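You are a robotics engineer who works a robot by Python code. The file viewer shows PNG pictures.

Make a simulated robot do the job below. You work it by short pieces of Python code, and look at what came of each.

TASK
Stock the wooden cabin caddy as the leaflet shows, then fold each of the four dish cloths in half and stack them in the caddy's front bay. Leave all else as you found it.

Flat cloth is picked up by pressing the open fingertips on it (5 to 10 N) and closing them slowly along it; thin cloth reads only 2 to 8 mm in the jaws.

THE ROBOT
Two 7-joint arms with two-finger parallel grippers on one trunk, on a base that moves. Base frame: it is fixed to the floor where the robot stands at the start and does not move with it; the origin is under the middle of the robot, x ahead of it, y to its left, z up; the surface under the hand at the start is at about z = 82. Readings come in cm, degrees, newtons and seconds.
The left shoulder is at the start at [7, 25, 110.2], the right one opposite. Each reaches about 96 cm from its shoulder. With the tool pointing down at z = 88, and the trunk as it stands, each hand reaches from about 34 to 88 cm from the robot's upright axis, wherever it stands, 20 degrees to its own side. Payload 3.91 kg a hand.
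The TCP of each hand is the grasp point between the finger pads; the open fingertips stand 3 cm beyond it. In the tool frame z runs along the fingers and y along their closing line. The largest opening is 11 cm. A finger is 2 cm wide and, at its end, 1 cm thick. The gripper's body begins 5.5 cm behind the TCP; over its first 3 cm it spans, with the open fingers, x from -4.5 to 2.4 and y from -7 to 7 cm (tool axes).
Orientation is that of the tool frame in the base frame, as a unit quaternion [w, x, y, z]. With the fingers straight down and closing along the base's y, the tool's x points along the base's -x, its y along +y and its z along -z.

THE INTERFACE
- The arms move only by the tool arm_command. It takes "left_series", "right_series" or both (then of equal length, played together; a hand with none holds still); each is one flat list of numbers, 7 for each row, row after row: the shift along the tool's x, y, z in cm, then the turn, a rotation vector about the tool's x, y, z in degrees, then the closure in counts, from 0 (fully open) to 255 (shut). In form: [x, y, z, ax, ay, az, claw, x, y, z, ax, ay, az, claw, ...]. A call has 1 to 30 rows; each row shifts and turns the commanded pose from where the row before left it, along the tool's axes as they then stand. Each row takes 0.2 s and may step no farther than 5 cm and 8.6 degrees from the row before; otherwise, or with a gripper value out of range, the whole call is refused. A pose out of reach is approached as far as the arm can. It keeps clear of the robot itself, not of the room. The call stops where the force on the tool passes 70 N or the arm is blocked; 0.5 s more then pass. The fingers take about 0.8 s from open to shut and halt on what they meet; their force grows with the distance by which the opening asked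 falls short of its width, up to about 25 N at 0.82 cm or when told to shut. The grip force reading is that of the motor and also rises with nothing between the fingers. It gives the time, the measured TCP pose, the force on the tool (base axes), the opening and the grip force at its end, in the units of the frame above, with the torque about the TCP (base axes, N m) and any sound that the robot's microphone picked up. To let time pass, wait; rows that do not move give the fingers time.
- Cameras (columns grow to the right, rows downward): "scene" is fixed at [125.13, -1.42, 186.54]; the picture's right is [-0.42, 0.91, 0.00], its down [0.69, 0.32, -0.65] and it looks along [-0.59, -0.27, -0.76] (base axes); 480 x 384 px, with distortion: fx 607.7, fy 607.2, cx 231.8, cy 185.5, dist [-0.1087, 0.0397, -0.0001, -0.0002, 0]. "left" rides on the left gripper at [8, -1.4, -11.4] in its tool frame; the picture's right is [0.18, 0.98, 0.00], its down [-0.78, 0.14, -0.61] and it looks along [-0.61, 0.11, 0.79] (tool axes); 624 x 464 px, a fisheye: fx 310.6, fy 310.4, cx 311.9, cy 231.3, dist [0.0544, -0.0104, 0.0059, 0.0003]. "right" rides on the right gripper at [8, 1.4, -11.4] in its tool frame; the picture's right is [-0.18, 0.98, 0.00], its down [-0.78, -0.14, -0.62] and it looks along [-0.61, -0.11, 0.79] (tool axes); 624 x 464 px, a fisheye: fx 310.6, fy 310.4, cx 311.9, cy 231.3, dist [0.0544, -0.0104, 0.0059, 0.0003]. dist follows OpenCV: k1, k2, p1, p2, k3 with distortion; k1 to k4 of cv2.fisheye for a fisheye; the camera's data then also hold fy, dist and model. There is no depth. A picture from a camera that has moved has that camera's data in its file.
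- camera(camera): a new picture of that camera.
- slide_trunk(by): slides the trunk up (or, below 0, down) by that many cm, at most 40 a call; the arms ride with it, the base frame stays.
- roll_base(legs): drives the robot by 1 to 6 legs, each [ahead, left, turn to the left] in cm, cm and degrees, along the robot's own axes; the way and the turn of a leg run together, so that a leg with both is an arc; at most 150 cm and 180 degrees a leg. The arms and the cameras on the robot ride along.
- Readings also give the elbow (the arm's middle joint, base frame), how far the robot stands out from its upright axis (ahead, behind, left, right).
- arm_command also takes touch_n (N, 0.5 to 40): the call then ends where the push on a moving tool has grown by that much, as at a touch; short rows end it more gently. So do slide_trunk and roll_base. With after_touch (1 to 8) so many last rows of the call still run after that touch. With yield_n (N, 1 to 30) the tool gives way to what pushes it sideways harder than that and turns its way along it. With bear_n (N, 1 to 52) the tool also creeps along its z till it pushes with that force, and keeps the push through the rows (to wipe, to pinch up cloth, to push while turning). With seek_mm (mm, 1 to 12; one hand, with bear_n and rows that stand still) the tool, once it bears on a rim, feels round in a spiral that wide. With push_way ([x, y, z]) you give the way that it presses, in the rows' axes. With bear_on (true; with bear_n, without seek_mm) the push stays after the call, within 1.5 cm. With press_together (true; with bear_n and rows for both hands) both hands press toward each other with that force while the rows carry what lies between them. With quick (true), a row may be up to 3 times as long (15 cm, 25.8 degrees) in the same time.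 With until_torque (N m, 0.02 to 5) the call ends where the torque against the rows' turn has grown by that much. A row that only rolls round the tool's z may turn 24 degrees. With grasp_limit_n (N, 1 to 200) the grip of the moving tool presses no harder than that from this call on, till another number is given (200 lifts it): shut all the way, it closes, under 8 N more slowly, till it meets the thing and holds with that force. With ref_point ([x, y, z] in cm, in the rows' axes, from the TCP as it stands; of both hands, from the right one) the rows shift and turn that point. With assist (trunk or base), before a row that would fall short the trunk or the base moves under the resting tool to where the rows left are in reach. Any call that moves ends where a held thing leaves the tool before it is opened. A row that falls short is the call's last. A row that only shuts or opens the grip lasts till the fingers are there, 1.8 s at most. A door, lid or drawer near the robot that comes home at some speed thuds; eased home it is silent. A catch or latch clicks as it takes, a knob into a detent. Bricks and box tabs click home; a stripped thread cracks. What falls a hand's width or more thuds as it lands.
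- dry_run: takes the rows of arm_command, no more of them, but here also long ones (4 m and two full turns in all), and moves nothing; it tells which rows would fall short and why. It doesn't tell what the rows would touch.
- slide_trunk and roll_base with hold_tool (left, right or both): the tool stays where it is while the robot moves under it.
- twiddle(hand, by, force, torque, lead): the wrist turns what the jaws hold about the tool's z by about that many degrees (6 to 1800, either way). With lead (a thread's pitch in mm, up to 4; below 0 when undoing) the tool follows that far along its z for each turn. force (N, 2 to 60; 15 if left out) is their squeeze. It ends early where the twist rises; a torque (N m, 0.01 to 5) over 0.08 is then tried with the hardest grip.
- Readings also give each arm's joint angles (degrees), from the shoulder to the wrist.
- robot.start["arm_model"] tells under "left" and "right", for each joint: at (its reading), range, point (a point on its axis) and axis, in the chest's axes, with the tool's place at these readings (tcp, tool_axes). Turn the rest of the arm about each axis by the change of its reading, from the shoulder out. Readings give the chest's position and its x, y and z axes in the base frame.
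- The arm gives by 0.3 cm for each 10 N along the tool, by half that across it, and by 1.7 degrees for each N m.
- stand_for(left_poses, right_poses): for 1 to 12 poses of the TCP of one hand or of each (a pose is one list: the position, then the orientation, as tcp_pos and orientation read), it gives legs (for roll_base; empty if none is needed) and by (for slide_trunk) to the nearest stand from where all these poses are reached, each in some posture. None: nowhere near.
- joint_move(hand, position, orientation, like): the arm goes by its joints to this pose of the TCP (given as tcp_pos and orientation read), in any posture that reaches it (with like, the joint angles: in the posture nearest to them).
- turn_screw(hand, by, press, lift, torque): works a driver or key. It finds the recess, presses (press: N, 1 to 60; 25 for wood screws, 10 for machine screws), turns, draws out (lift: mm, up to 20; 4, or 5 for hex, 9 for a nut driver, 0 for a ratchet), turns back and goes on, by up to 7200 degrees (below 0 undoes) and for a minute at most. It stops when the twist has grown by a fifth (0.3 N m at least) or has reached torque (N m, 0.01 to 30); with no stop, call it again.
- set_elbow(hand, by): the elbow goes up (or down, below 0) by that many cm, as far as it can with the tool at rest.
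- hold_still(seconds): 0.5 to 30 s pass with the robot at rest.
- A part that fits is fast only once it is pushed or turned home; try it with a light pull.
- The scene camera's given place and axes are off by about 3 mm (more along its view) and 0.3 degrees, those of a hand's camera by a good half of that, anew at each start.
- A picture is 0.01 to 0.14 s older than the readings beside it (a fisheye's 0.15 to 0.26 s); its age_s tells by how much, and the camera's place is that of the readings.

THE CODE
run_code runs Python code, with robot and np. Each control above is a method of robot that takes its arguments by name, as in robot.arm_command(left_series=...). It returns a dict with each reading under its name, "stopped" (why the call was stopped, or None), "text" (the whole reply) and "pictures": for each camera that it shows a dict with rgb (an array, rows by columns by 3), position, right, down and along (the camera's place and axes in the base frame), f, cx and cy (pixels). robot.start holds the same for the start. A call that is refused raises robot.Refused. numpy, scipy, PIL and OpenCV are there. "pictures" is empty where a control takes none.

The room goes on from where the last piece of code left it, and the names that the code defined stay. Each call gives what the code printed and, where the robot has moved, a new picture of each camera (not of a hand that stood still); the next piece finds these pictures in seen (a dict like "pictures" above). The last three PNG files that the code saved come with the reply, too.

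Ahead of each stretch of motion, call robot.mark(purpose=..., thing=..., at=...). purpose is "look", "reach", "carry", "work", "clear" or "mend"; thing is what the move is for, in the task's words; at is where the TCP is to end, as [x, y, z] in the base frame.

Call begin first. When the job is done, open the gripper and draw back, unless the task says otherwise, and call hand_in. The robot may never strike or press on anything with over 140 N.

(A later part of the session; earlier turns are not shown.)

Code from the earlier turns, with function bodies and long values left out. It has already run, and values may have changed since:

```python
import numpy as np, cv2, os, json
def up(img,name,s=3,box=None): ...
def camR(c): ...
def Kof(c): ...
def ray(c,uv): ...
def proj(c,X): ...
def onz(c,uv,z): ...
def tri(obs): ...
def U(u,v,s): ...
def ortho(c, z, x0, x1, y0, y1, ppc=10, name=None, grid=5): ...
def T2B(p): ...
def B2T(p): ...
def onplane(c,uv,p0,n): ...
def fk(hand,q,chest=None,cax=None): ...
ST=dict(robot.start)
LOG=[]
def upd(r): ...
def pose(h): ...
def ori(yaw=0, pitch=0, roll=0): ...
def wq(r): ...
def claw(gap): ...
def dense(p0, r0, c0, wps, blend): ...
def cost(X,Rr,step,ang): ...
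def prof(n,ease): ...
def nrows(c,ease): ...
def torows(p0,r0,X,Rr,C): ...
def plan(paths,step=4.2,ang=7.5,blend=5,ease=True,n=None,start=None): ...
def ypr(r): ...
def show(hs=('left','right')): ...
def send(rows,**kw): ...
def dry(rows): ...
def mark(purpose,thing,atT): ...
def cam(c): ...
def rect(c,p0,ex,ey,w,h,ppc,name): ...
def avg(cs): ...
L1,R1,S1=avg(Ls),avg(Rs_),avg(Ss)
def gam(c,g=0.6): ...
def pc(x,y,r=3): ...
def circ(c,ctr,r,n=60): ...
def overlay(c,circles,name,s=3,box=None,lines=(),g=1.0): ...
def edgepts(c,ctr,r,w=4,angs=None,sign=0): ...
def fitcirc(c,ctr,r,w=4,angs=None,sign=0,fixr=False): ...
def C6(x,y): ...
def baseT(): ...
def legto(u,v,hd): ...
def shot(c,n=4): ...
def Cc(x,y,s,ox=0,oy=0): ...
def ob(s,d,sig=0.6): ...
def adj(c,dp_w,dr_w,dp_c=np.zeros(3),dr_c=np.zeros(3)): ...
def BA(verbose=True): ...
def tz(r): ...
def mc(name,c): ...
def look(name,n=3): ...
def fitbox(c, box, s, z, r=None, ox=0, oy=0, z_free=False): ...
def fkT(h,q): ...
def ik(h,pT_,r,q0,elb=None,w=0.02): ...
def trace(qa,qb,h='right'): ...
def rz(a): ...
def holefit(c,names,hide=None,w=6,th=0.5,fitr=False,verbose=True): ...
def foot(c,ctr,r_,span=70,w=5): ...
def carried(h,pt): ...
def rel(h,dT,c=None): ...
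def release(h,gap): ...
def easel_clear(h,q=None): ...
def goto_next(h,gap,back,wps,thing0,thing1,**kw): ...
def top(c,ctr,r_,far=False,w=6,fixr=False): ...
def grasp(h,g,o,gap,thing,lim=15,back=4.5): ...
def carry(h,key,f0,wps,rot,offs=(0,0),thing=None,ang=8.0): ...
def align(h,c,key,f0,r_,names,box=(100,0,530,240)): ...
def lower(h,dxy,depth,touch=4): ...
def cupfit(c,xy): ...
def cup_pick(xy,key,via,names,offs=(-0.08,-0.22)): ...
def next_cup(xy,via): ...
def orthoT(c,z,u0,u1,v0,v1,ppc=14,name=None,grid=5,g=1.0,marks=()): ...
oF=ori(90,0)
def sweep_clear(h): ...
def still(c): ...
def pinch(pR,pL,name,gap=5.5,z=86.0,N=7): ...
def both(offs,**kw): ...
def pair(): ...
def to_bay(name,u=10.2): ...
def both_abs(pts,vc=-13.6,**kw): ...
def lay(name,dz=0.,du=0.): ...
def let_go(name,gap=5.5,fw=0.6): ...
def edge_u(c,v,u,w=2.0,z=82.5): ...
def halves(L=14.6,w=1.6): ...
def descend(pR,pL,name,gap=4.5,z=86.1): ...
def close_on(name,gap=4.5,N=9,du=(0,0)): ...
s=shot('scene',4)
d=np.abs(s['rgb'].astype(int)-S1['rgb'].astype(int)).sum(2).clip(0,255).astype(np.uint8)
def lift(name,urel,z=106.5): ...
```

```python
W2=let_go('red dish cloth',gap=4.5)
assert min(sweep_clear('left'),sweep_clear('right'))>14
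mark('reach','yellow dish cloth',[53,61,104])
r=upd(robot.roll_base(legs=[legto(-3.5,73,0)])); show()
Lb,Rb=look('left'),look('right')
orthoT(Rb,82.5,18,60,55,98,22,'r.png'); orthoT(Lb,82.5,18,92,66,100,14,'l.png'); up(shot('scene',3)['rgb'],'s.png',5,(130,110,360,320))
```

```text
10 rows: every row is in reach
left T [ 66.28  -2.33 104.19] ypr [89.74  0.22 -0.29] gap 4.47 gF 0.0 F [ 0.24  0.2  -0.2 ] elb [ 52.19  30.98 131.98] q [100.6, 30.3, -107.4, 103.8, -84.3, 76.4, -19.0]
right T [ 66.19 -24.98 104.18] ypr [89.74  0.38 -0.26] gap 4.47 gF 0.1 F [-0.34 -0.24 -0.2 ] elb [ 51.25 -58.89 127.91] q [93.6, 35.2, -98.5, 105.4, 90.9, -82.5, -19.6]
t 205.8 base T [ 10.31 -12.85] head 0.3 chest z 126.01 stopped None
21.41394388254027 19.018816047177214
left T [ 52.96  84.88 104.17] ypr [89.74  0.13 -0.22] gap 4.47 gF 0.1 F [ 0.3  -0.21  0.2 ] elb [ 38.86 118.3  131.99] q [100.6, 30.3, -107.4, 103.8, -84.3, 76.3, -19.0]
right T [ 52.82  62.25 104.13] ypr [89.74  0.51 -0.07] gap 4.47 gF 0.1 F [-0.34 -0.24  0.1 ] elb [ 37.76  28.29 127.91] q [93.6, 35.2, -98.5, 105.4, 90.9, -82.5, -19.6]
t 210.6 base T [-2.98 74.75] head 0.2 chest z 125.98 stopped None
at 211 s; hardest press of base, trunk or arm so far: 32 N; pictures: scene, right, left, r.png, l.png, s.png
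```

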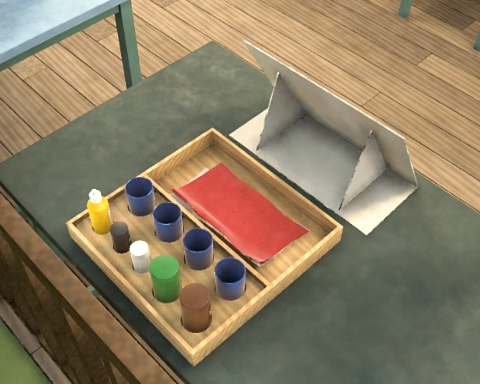

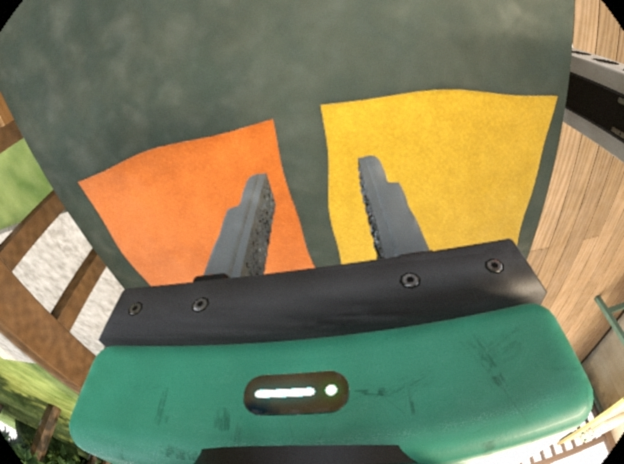

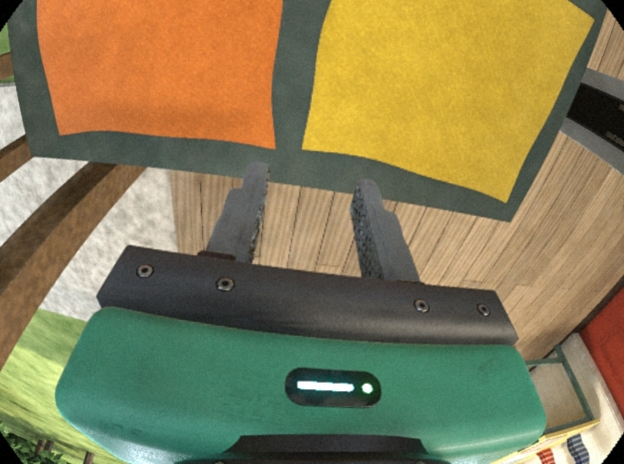

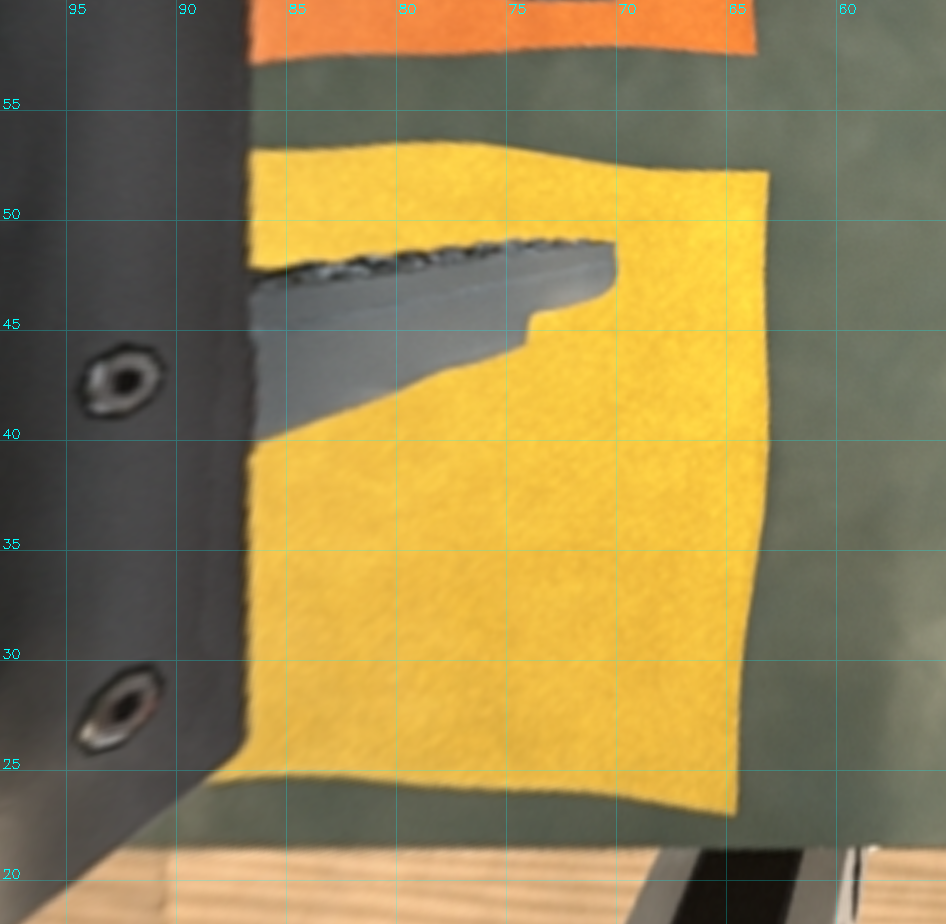

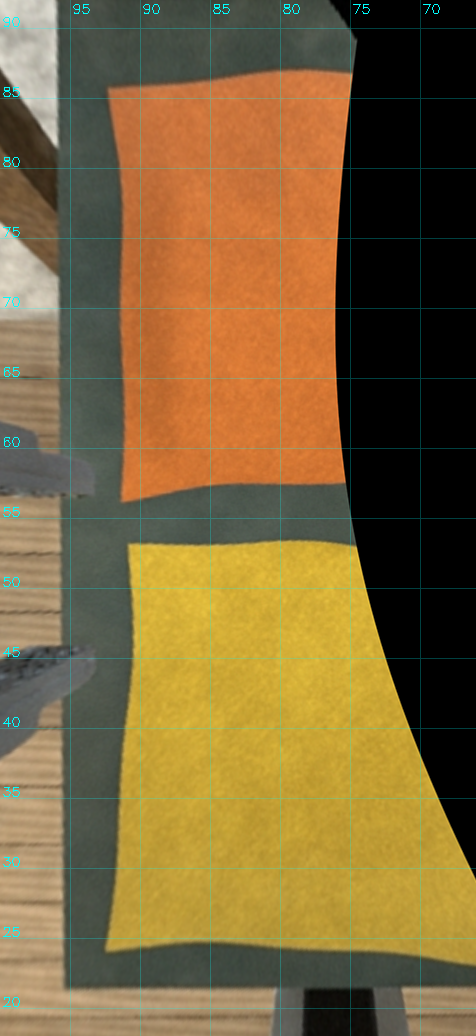

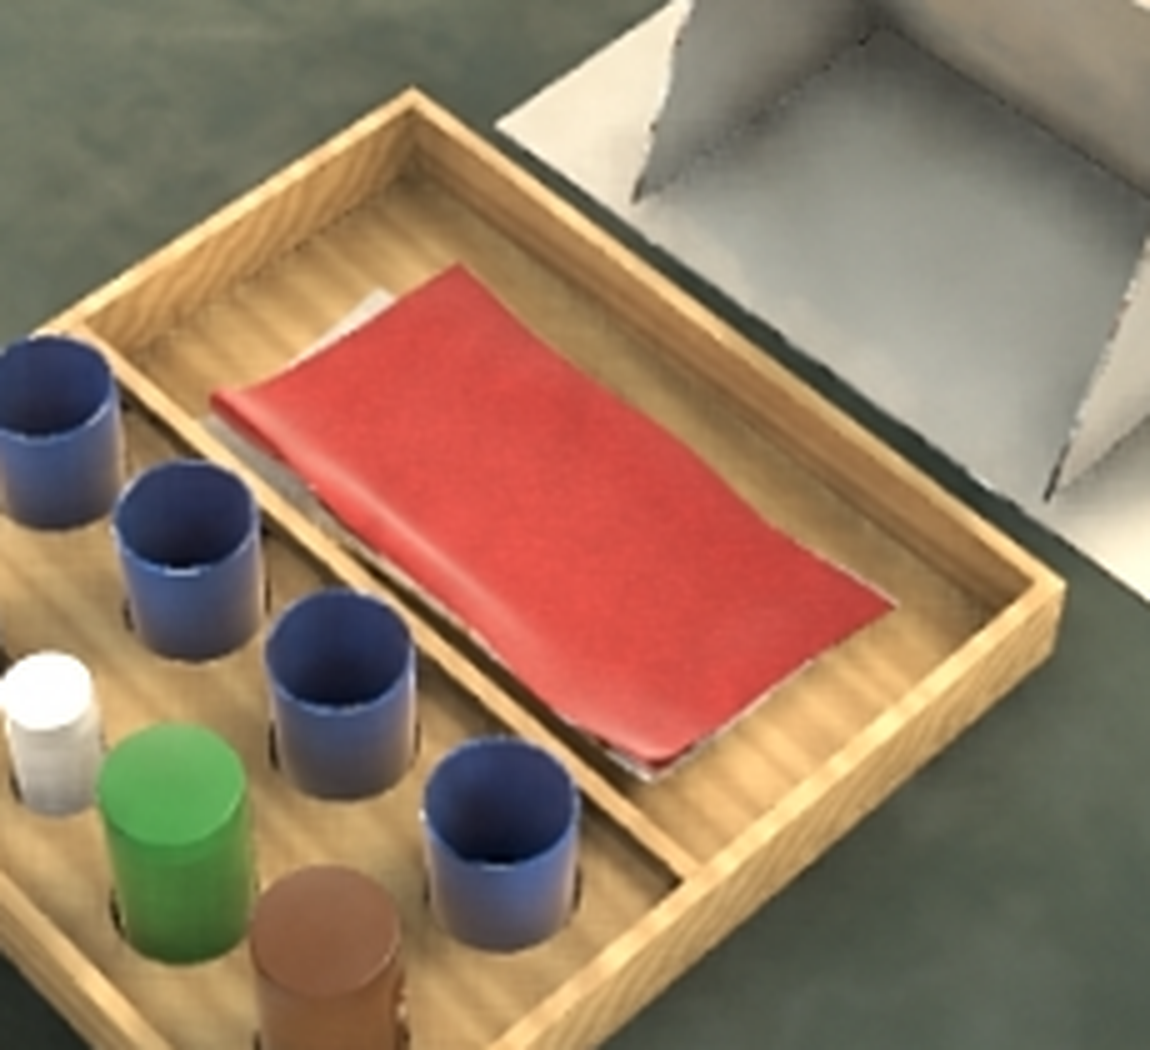

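```python
def predict(h,p):
    q=np.array(ST[h+'_joint angles']); p0=B2T(pose(h)[0])
    for s in np.linspace(0,1,6)[1:]: q,err,pts=ik(h,p0*(1-s)+np.array(p)*s,oF,q,w=0.2)
    return q.round(0),round(err,2),pts[3],easel_clear(h,q)
print(predict('right',[37.5,65.9,85.3]),predict('left',[38.65,88.5,85.3]))
assert predict('right',[37.5,65.9,85.3])[3]>12
_h=halves
def halves(L=14.4,w=1.1): return _h(L,w)
H=descend([37.55,65.9],[38.65,88.5],'yellow dish cloth'); print(easel_clear('right'))
```

```text
(array([  75.,   31., -111.,  118.,   64.,  -72.,    4.]), 0.01, array([ 38.14,  30.87, 116.38]), 22.89118640160616) (array([  84.,   35., -120.,  119., -113.,   64.,    1.]), 0.02, array([ 37.51, 121.42, 121.28]), 78.90311932625633)
9 rows: every row is in reach
left T [38.6  88.63 86.11] ypr [89.74  0.16 -0.38] gap 4.47 gF 0.1 F [0.06 0.13 0.3 ] elb [ 37.07 121.67 121.99] q [84.6, 35.6, -120.2, 120.9, -113.3, 64.6, 1.6]
right T [37.56 65.92 86.08] ypr [89.74 -0.06 -0.09] gap 4.47 gF 0.1 F [-0.59 -0.13  0.  ] elb [ 38.08  30.79 117.01] q [76.2, 31.0, -110.5, 119.3, 64.8, -72.8, 4.9]
t 212.8 base T [-2.98 74.73] head 0.2 chest z 126.08 stopped None
torque [array([-0.02,  0.01,  0.01]), array([ 0.01, -0.09, -0.02])]
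right near 23.22 far 52.46 mid 37.84 tcp 37.56  near-far -0.56
left near 24.62 far 53.14 mid 38.88 tcp 38.60  near-far -0.56
23.2095997243626
at 213 s; hardest press of base, trunk or arm so far: 32 N; pictures: scene, right, left, r.png, l.png
```

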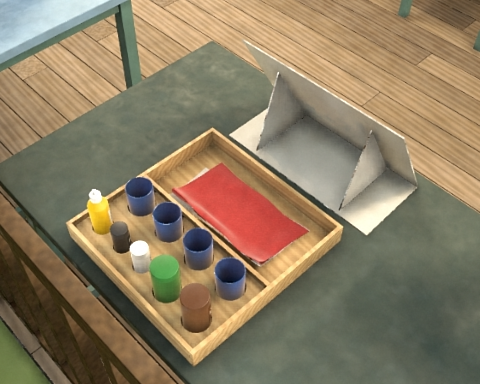

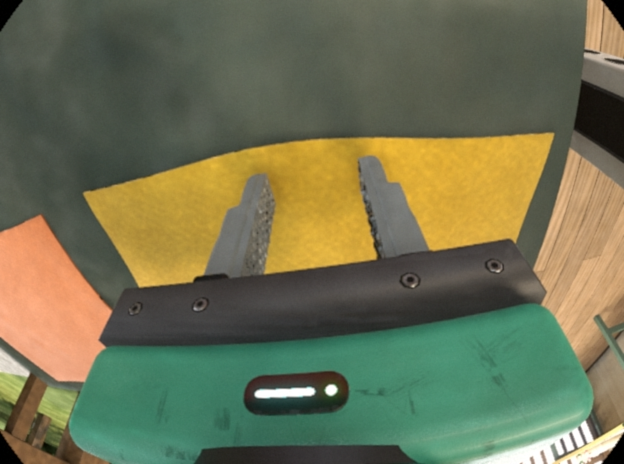

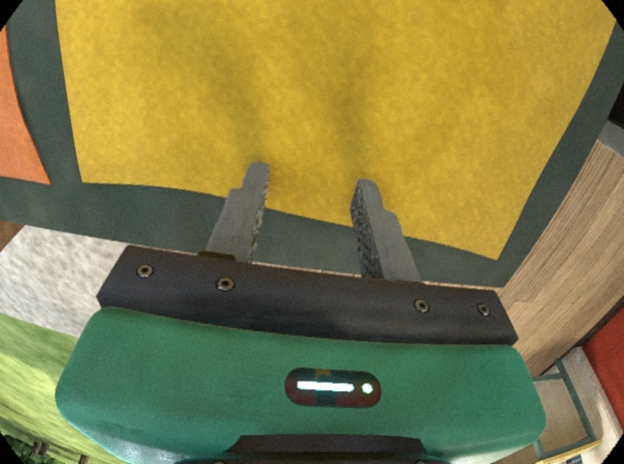

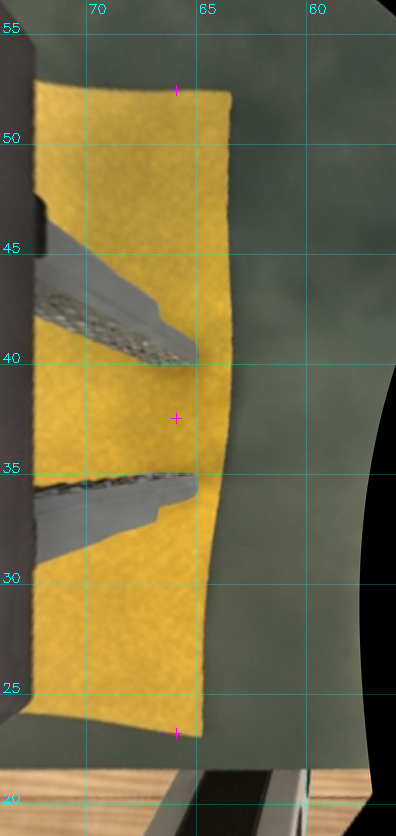

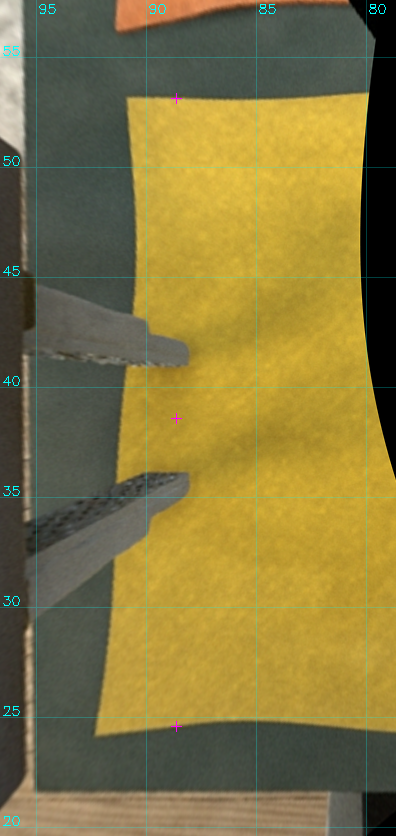

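```python
H=close_on('yellow dish cloth')
```

```text
left T [38.72 88.52 85.42] ypr [89.9   0.19 -0.54] gap 0.26 gF 25.1 F [ 1.76 -0.38  9.6 ] elb [ 37.16 121.47 121.4 ] q [83.6, 35.3, -120.2, 120.0, -114.0, 64.4, 1.6]
right T [37.62 65.94 85.29] ypr [90.15 -0.23 -0.54] gap 0.6 gF 2.8 F [ 1.   -0.36  6.5 ] elb [ 38.    30.98 116.49] q [75.3, 30.7, -110.8, 118.6, 63.6, -72.6, 4.5]
t 220.7 base T [-2.98 74.73] head 0.2 chest z 126.08 stopped None
right near 24.70 far 50.66 mid 37.68 tcp 37.62  near-far -0.12
left near 25.96 far 51.40 mid 38.68 tcp 38.72  near-far 0.08
at 221 s; hardest press of base, trunk or arm so far: 32 N; pictures: scene, right, left, r.png, l.png
```

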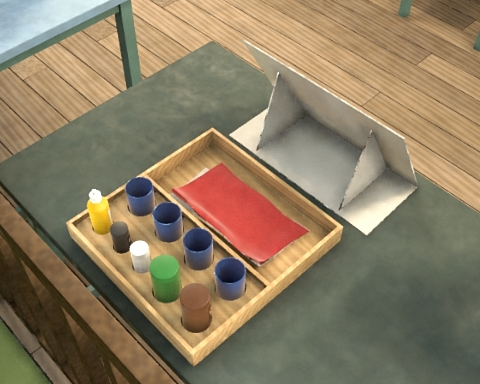

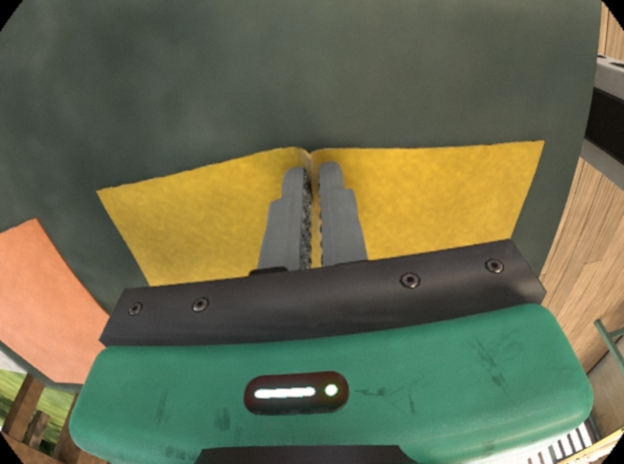

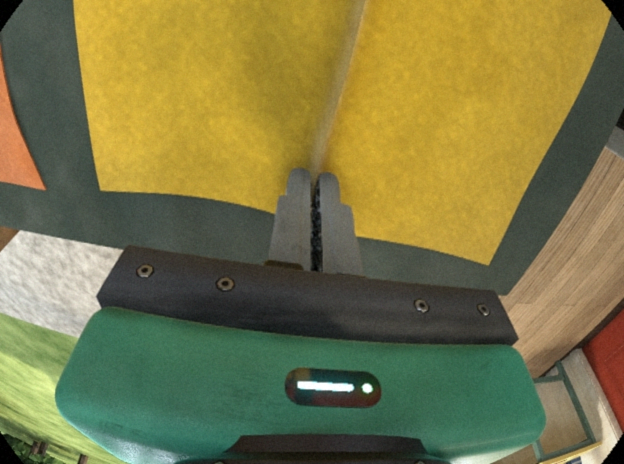

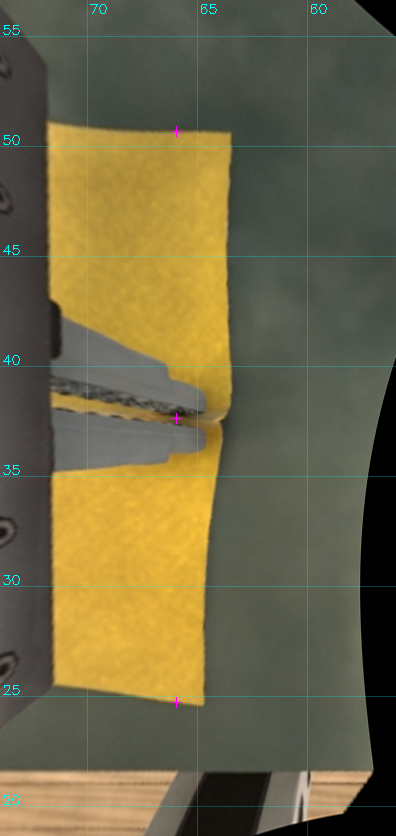

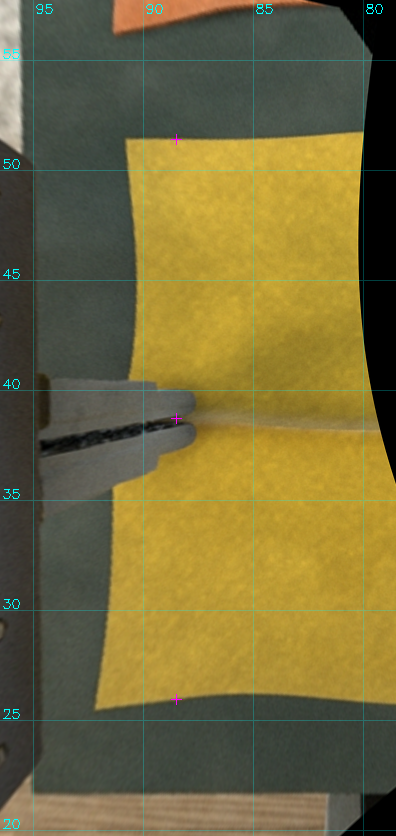

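```python
print(LOG[-1])
r=send({'right':[still(255)]*2}); show(); 
```

```text
t: 220.7
left_tcp_pos: [68.47, 68.17, 85.42]
left_orientation: [0.004, -0.562, 0.827, -0.003]
left_ft_force: [1.5, -1.0, 9.6]
left_mean force: [1.58, -0.9, 8.34]
left_ft_torque: [0.02, -0.08, 0.0]
left_finger_gap: 0.26
left_gripper_force: 25.1
left_joint angles: [83.6, 35.3, -120.2, 120.0, -114.0, 64.4, 1.6]
left_elbow: [79.09, 99.4, 121.4]
right_tcp_pos: [59.17, 47.56, 85.29]
right_orientation: [0.001, -0.564, 0.826, -0.005]
right_ft_force: [0.8, -0.7, 6.5]
right_mean force: [0.55, -0.85, 8.31]
right_ft_torque: [-0.1, -0.1, 0.0]
right_finger_gap: 0.6
right_gripper_force: 2.8
right_joint angles: [75.3, 30.7, -110.8, 118.6, 63.6, -72.6, 4.5]
right_elbow: [46.71, 14.9, 116.49]
left joints allow a turn about the tool's z of: [180.0, -180.0]
right joints allow a turn about the tool's z of: [200.0, -190.0]
trunk travel left (down, up): [-69.5, 24.5]
robot x, y, heading: [24.62, 70.62, -21.3]
stands out: [49.0, 29.0, 55.0, 52.0]
chest position: [24.87, 70.48, 126.08]
chest axes: [[0.9311, -0.3647, -0.003], [0.3647, 0.9311, 0.0], [0.0028, -0.0011, 1.0]]
hardest press of base, trunk or arm so far: 32 N
left T [38.71 88.52 85.42] ypr [89.9   0.19 -0.54] gap 0.26 gF 25.0 F [ 2.02 -0.49  9.  ] elb [ 37.16 121.47 121.4 ] q [83.6, 35.3, -120.2, 120.0, -114.0, 64.4, 1.6]
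right T [37.62 65.94 85.29] ypr [90.15 -0.23 -0.54] gap 0.6 gF 3.5 F [ 0.89 -0.62  7.  ] elb [ 38.    30.98 116.49] q [75.3, 30.7, -110.7, 118.6, 63.6, -72.6, 4.5]
t 221.2 base T [-2.98 74.73] head 0.2 chest z 126.09 stopped None
at 221 s; hardest press of base, trunk or arm so far: 32 N; pictures: scene
```

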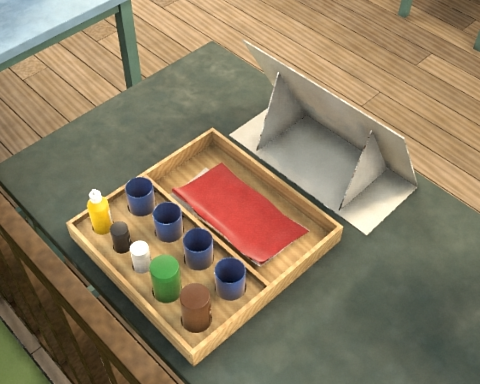

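```python
r=send({'right':[still(255)]*3},grasp_limit_n=24); show(['right'])
```

```text
right T [37.62 65.94 85.29] ypr [90.15 -0.23 -0.54] gap 0.6 gF 3.4 F [ 0.89 -0.62  7.2 ] elb [ 38.    30.98 116.49] q [75.3, 30.7, -110.7, 118.6, 63.6, -72.6, 4.5]
t 221.9 base T [-2.98 74.73] head 0.2 chest z 126.09 stopped None
at 222 s; hardest press of base, trunk or arm so far: 32 N; pictures: scene
```

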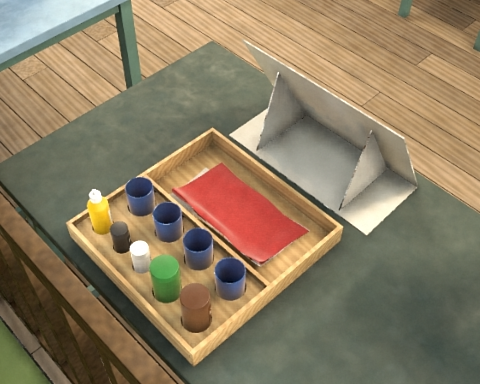

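```python
mark('mend','yellow dish cloth',B2T(pose('right')[0]))
r=send({'right':[still(claw(1.3)),still(255)]},grasp_limit_n=200); show(['right']); H=halves(13.0,1.5)
```

```text
right T [37.65 65.97 85.31] ypr [90.15 -0.19 -0.28] gap 0.29 gF 6.1 F [-0.06 -1.21  2.1 ] elb [ 38.06  31.01 116.5 ] q [75.3, 30.6, -110.6, 118.4, 64.0, -72.7, 4.3]
t 228.1 base T [-2.98 74.73] head 0.2 chest z 126.08 stopped None
right near 24.71 far 50.67 mid 37.69 tcp 37.65  near-far -0.08
left near 25.97 far 51.41 mid 38.69 tcp 38.71  near-far 0.04
at 228 s; hardest press of base, trunk or arm so far: 32 N; pictures: scene, right, r.png, l.png
```

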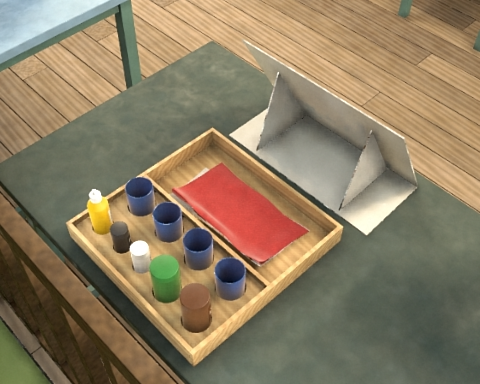

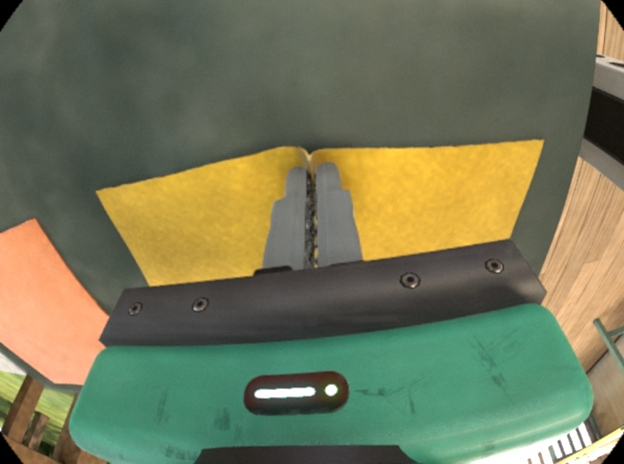

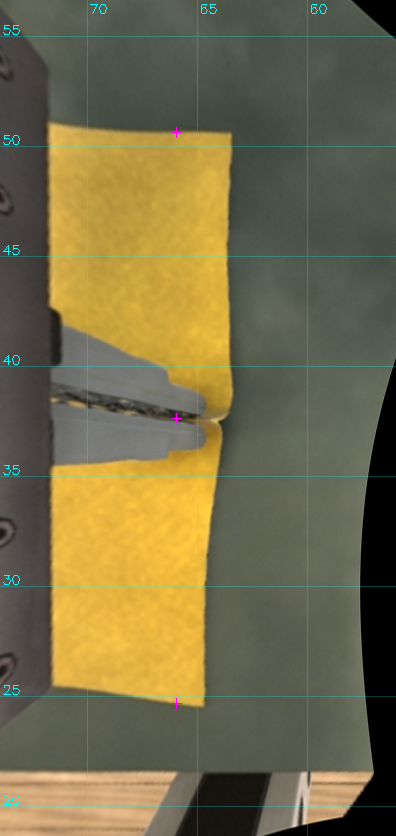

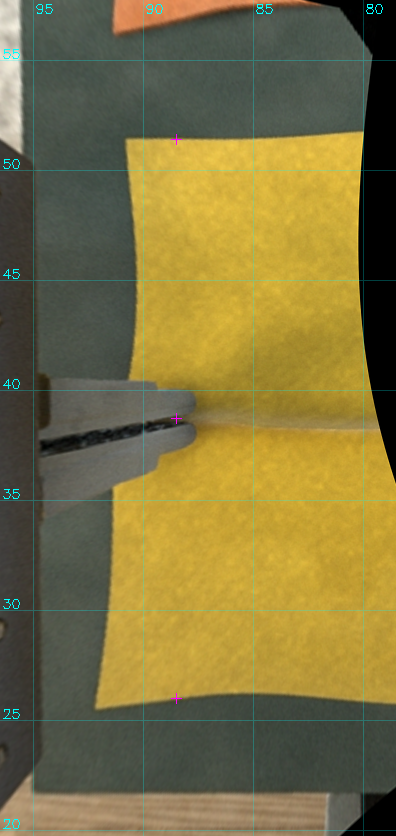

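```python
print([l for l in LOG[-1].split('\n') if not any(k in l for k in('tcp','orient','joint','elbow','chest','ft_','trunk','stands','robot x'))])
mark('work','yellow dish cloth',[46,66,106.5])
send({h:[rel(h,[0,0,0.6]),rel(h,[0,0,1.2]),rel(h,[0,0,1.2])] for h in('left','right')}); show()
```

```text
['t: 228.1', 'right_mean force: [-0.54, -0.83, 1.92]', 'right_finger_gap: 0.29', 'right_gripper_force: 6.1']
left T [38.64 88.6  88.02] ypr [89.9   0.13 -0.22] gap 0.26 gF 24.9 F [-0.15 -0.7  -0.2 ] elb [ 36.91 122.15 122.79] q [86.0, 36.4, -118.7, 122.4, -111.2, 66.3, 1.1]
right T [37.59 65.93 87.97] ypr [90.15 -0.1  -0.35] gap 0.29 gF 5.9 F [-0.09  0.5  -0.4 ] elb [ 38.09  30.48 117.8 ] q [77.4, 31.5, -109.0, 121.0, 66.4, -74.6, 4.6]
t 229.1 base T [-2.98 74.74] head 0.2 chest z 126.08 stopped None
at 229 s; hardest press of base, trunk or arm so far: 32 N; pictures: scene, right, left
```

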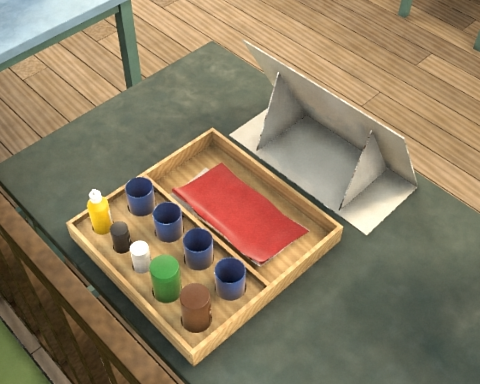

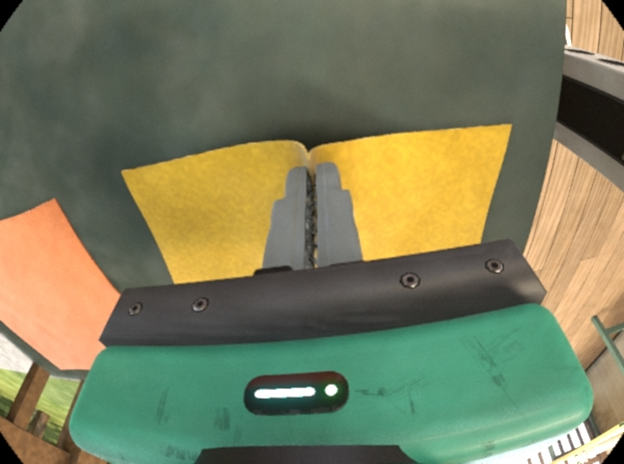

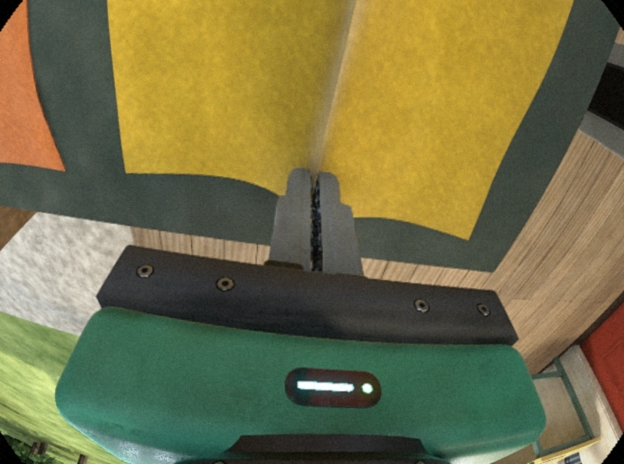

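```python
def lift(name,urel,z=106.5,slack=0.1,vrel=None):
    c=pair(); u0,v0,_=baseT(); pl,pr=B2T(pose('left')[0]),B2T(pose('right')[0]); half=np.linalg.norm((pl-pr)[:2])/2-slack
    vc=c[1] if vrel is None else v0+vrel
    mark('work',name,[u0+urel,vc-half,z])
    paths={h:[(np.array([p[0],p[1]-s*slack,101.5]),oF),(np.array([u0+urel,vc+s*half,z]),oF)] for h,p,s in(('left',pl,1),('right',pr,-1))}
    rows=plan(paths,step=2.2,blend=4); assert 'every row is in reach' in dry(rows)['text']
    r=send(rows); show(); print(sweep_clear('left'),sweep_clear('right'),easel_clear('right')); return r
r=lift('yellow dish cloth',50,z=106.8)
assert not r['stopped'] and ST['right_finger_gap']>0.15 and ST['left_finger_gap']>0.15
to_bay('yellow dish cloth'); print(easel_clear('left'),easel_clear('right'),pair())
up(shot('scene',1)['rgb'],'s.png',4,(100,60,400,330))
```

```text
13 rows: every row is in reach
left T [ 47.03  88.53 106.78] ypr [89.74 -0.13  0.22] gap 0.26 gF 25.1 F [ 0.05 -0.41  0.  ] elb [ 35.52 123.19 133.3 ] q [103.7, 38.5, -106.5, 116.2, -83.7, 78.2, -14.8]
right T [ 47.12  66.02 106.76] ypr [89.99  0.06  0.09] gap 0.29 gF 6.5 F [-0.56 -0.22 -0.1 ] elb [ 38.74  29.88 128.49] q [94.1, 32.6, -95.0, 113.4, 92.0, -86.0, -9.3]
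t 232.2 base T [-2.98 74.73] head 0.2 chest z 126.15 stopped None
6.202339404384783 6.275888671339527 28.8571018040132
left T [ 60.59  -1.8  106.77] ypr [90.15 -0.19  0.13] gap 0.26 gF 25.2 F [-0.39 -0.37  0.1 ] elb [ 48.91  32.69 133.29] q [103.7, 38.5, -106.5, 116.2, -83.8, 78.1, -14.7]
right T [ 60.74 -24.32 106.76] ypr [90.31  0.06  0.09] gap 0.29 gF 5.4 F [-0.39  0.17  0.2 ] elb [ 52.46 -60.59 128.49] q [94.1, 32.7, -95.0, 113.5, 91.9, -86.0, -9.3]
t 237.2 base T [ 10.56 -16.29] head 0.4 chest z 126.16 stopped None
19.745747509366062 19.887496630552267 [ 60.66 -13.06 106.77]
at 237 s; hardest press of base, trunk or arm so far: 32 N; pictures: scene, right, left, s.png
```

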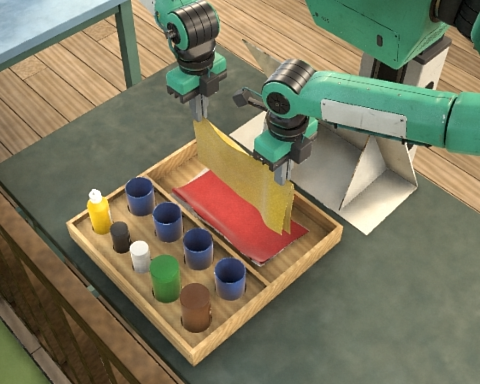

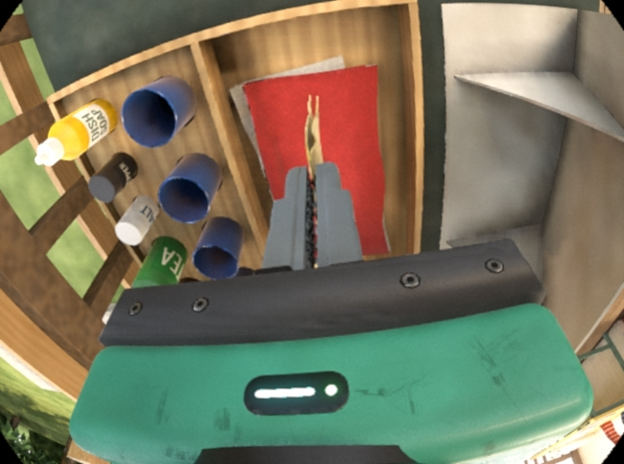

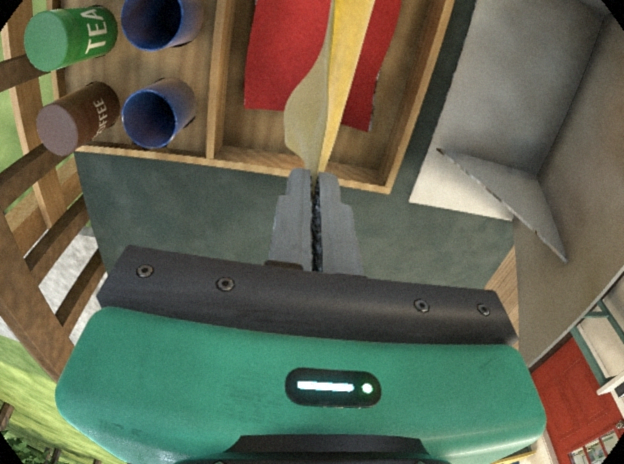

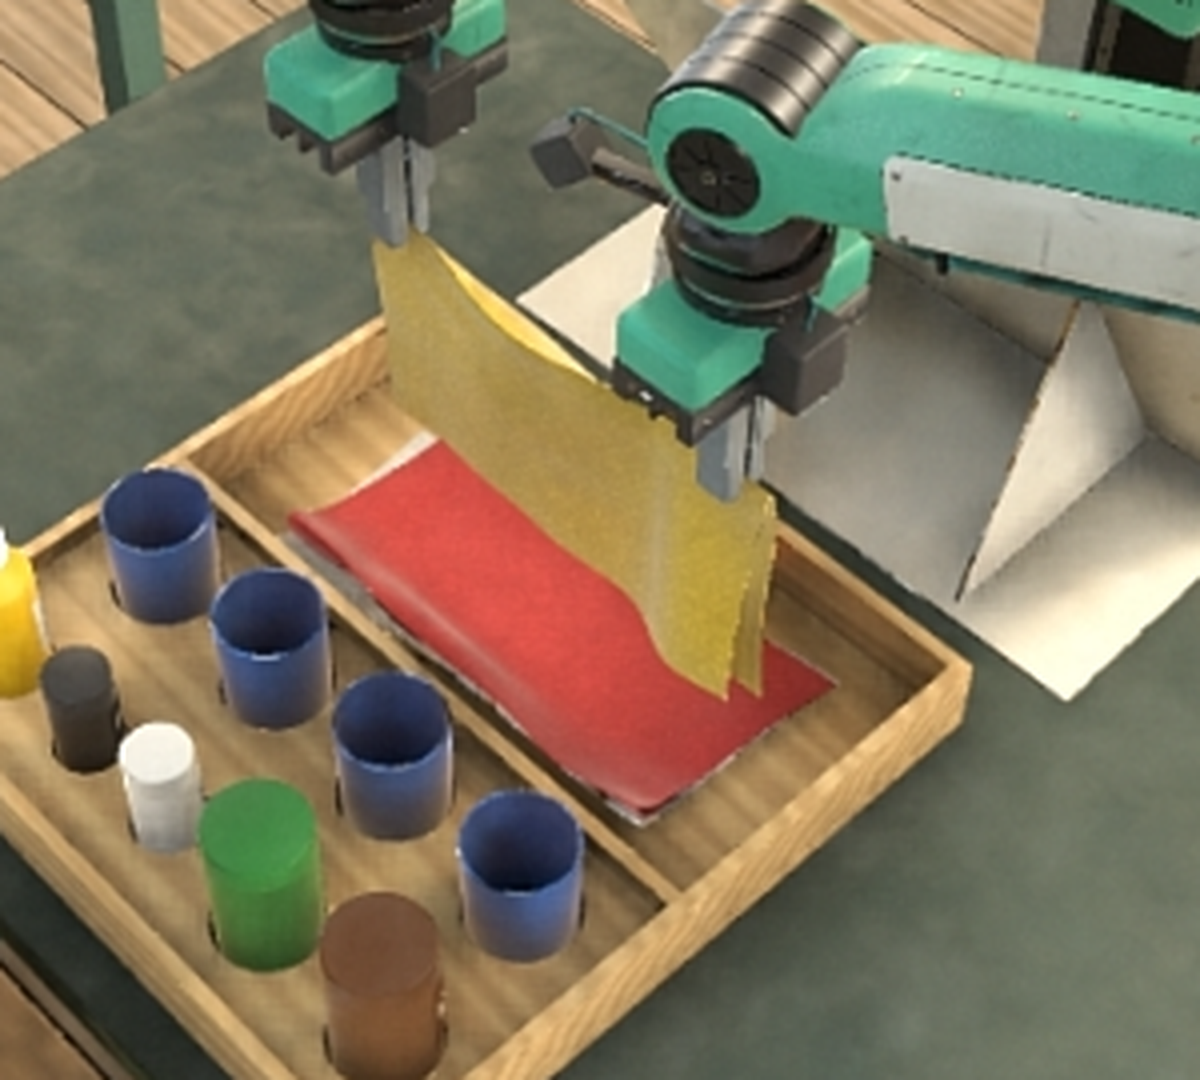

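```python
a,b,s=look('left',1),look('right',1),mc('scene',shot('scene',1))
up(a['rgb'],'l.png',4,(200,0,450,220)); up(s['rgb'],'s.png',7,(160,100,330,280))
for nm,obs in {'red R hem':[(s,[209,170]),(b,[377,65.5])],'red R fold':[(s,[172.5,190]),(b,[243.5,84])],'red L hem':[(s,[308.5,231]),(a,[368,131])],'red L fold':[(s,[262,262]),(a,[245,106])]}.items():
    X,e=tri(obs); print(nm,B2T(X),np.round(e,2))
```

```text
red R hem [ 54.36 -27.11  82.03] [1.46 1.46]
red R fold [ 67.33 -27.16  84.53] [0.31 0.31]
red L hem [53.3   0.91 83.74] [0.05 0.05]
red L fold [67.06  0.15 85.54] [0.38 0.38]
at 237 s; hardest press of base, trunk or arm so far: 32 N; pictures: l.png, s.png
```

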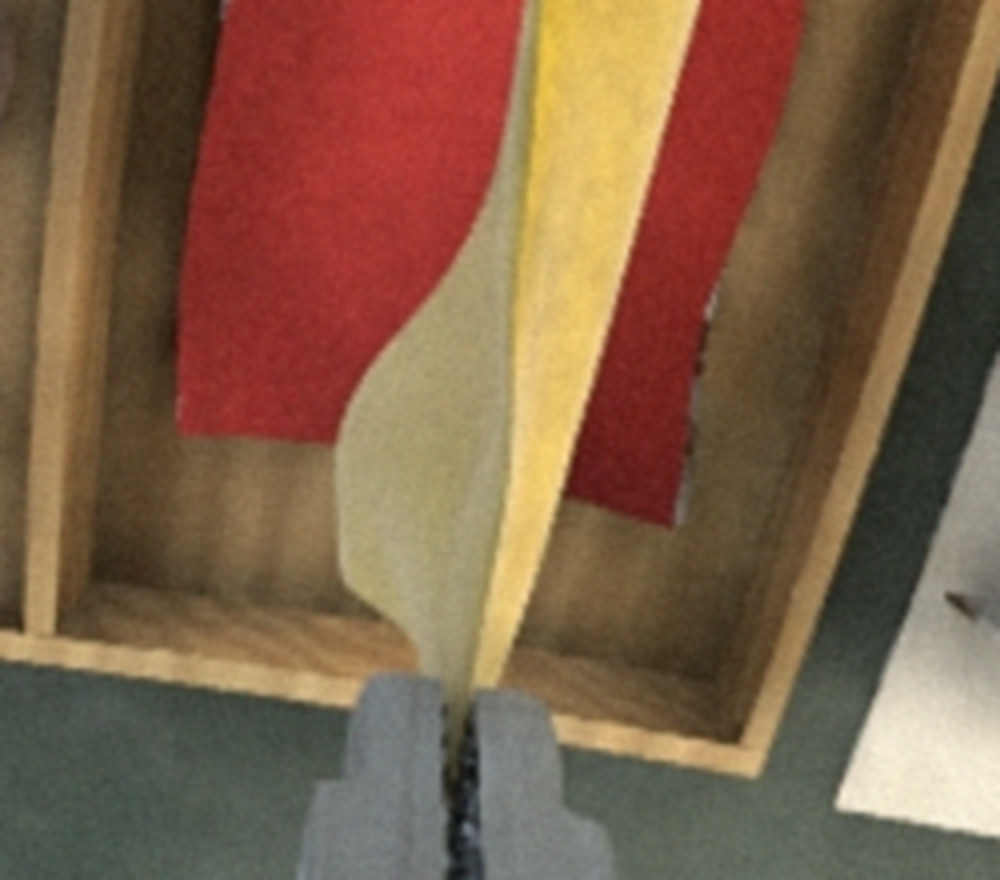

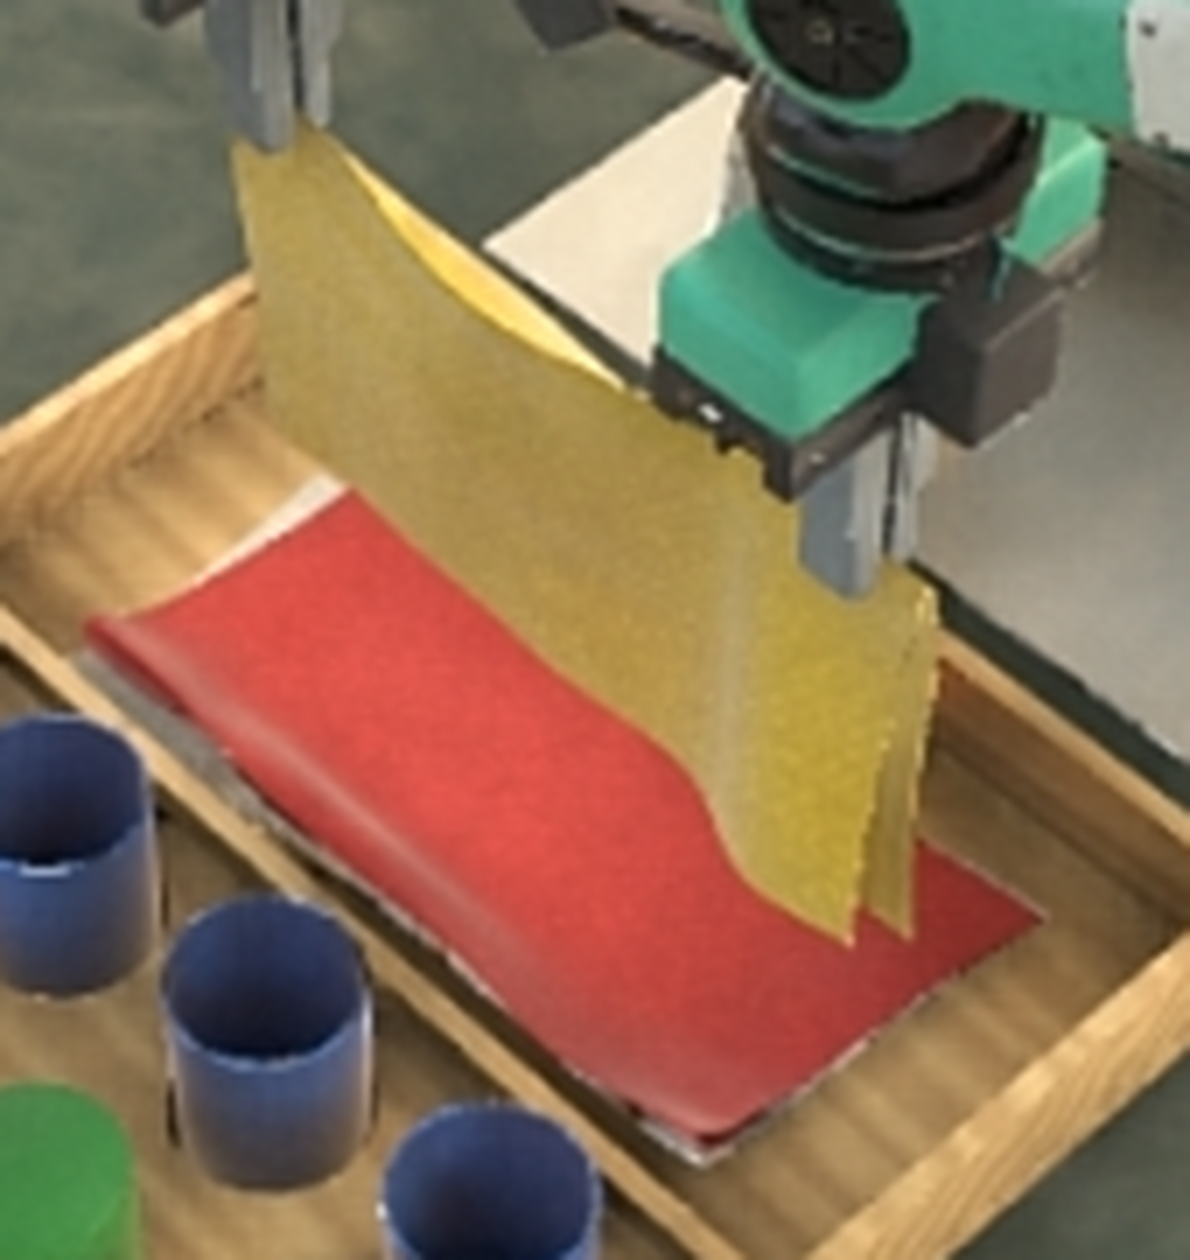

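```python
def both_abs(pts,vc=-13.6,spread=0.,**kw):
    c=pair(); paths={}
    for h,s in(('left',1),('right',-1)):
        d=B2T(pose(h)[0])-c
        paths[h]=[(np.array([p[0],vc+d[1]+s*spread/2,p[1]]),oF) for p in pts]
    return plan(paths,**kw)
def lay2(name,z0,z1,spread=0.,u1=66.2):
    mark('carry',name,[u1,-25,z1])
    rows=both_abs([(53.5,z0+3.7),(51.4,z0+2.4)],spread=spread,step=2.0,blend=2); assert 'every row is in reach' in dry(rows)['text']
    r=send(rows); assert not r['stopped']
    rows=both_abs([(52.3,z0+0.7),(55.3,z0-1.3),(u1-2.9,z1+2.1),(u1,z1)],step=1.5,blend=1.5); assert 'every row is in reach' in dry(rows)['text']
    send(rows); show(); print(easel_clear('left'),easel_clear('right'))
    a,b=look('left',2),look('right',2); up(shot('scene',2)['rgb'],'s.png',5,(130,110,360,320)); up(b['rgb'],'r.png',3,(150,30,600,300)); up(a['rgb'],'l.png',3,(150,0,600,300))
lay2('yellow dish cloth',99.9,88.6,spread=0.25)
```

```text
7 rows: every row is in reach
15 rows: every row is in reach
left T [66.22 -2.21 88.72] ypr [90.15  0.03 -0.16] gap 0.26 gF 24.9 F [-0.28 -1.19  0.4 ] elb [ 52.29  28.44 123.8 ] q [87.6, 31.2, -114.4, 99.4, -97.1, 64.9, -20.0]
right T [ 66.17 -25.03  88.56] ypr [89.9  -0.03  0.16] gap 0.29 gF 5.7 F [-0.51  1.3   0.2 ] elb [ 53.27 -58.01 119.29] q [79.9, 28.5, -104.1, 97.5, 78.1, -72.6, -17.5]
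t 242.7 base T [ 10.55 -16.29] head 0.4 chest z 126.08 stopped None
20.142048988664893 22.226241573780257
at 243 s; hardest press of base, trunk or arm so far: 32 N; pictures: scene, right, left, s.png, r.png, l.png
```

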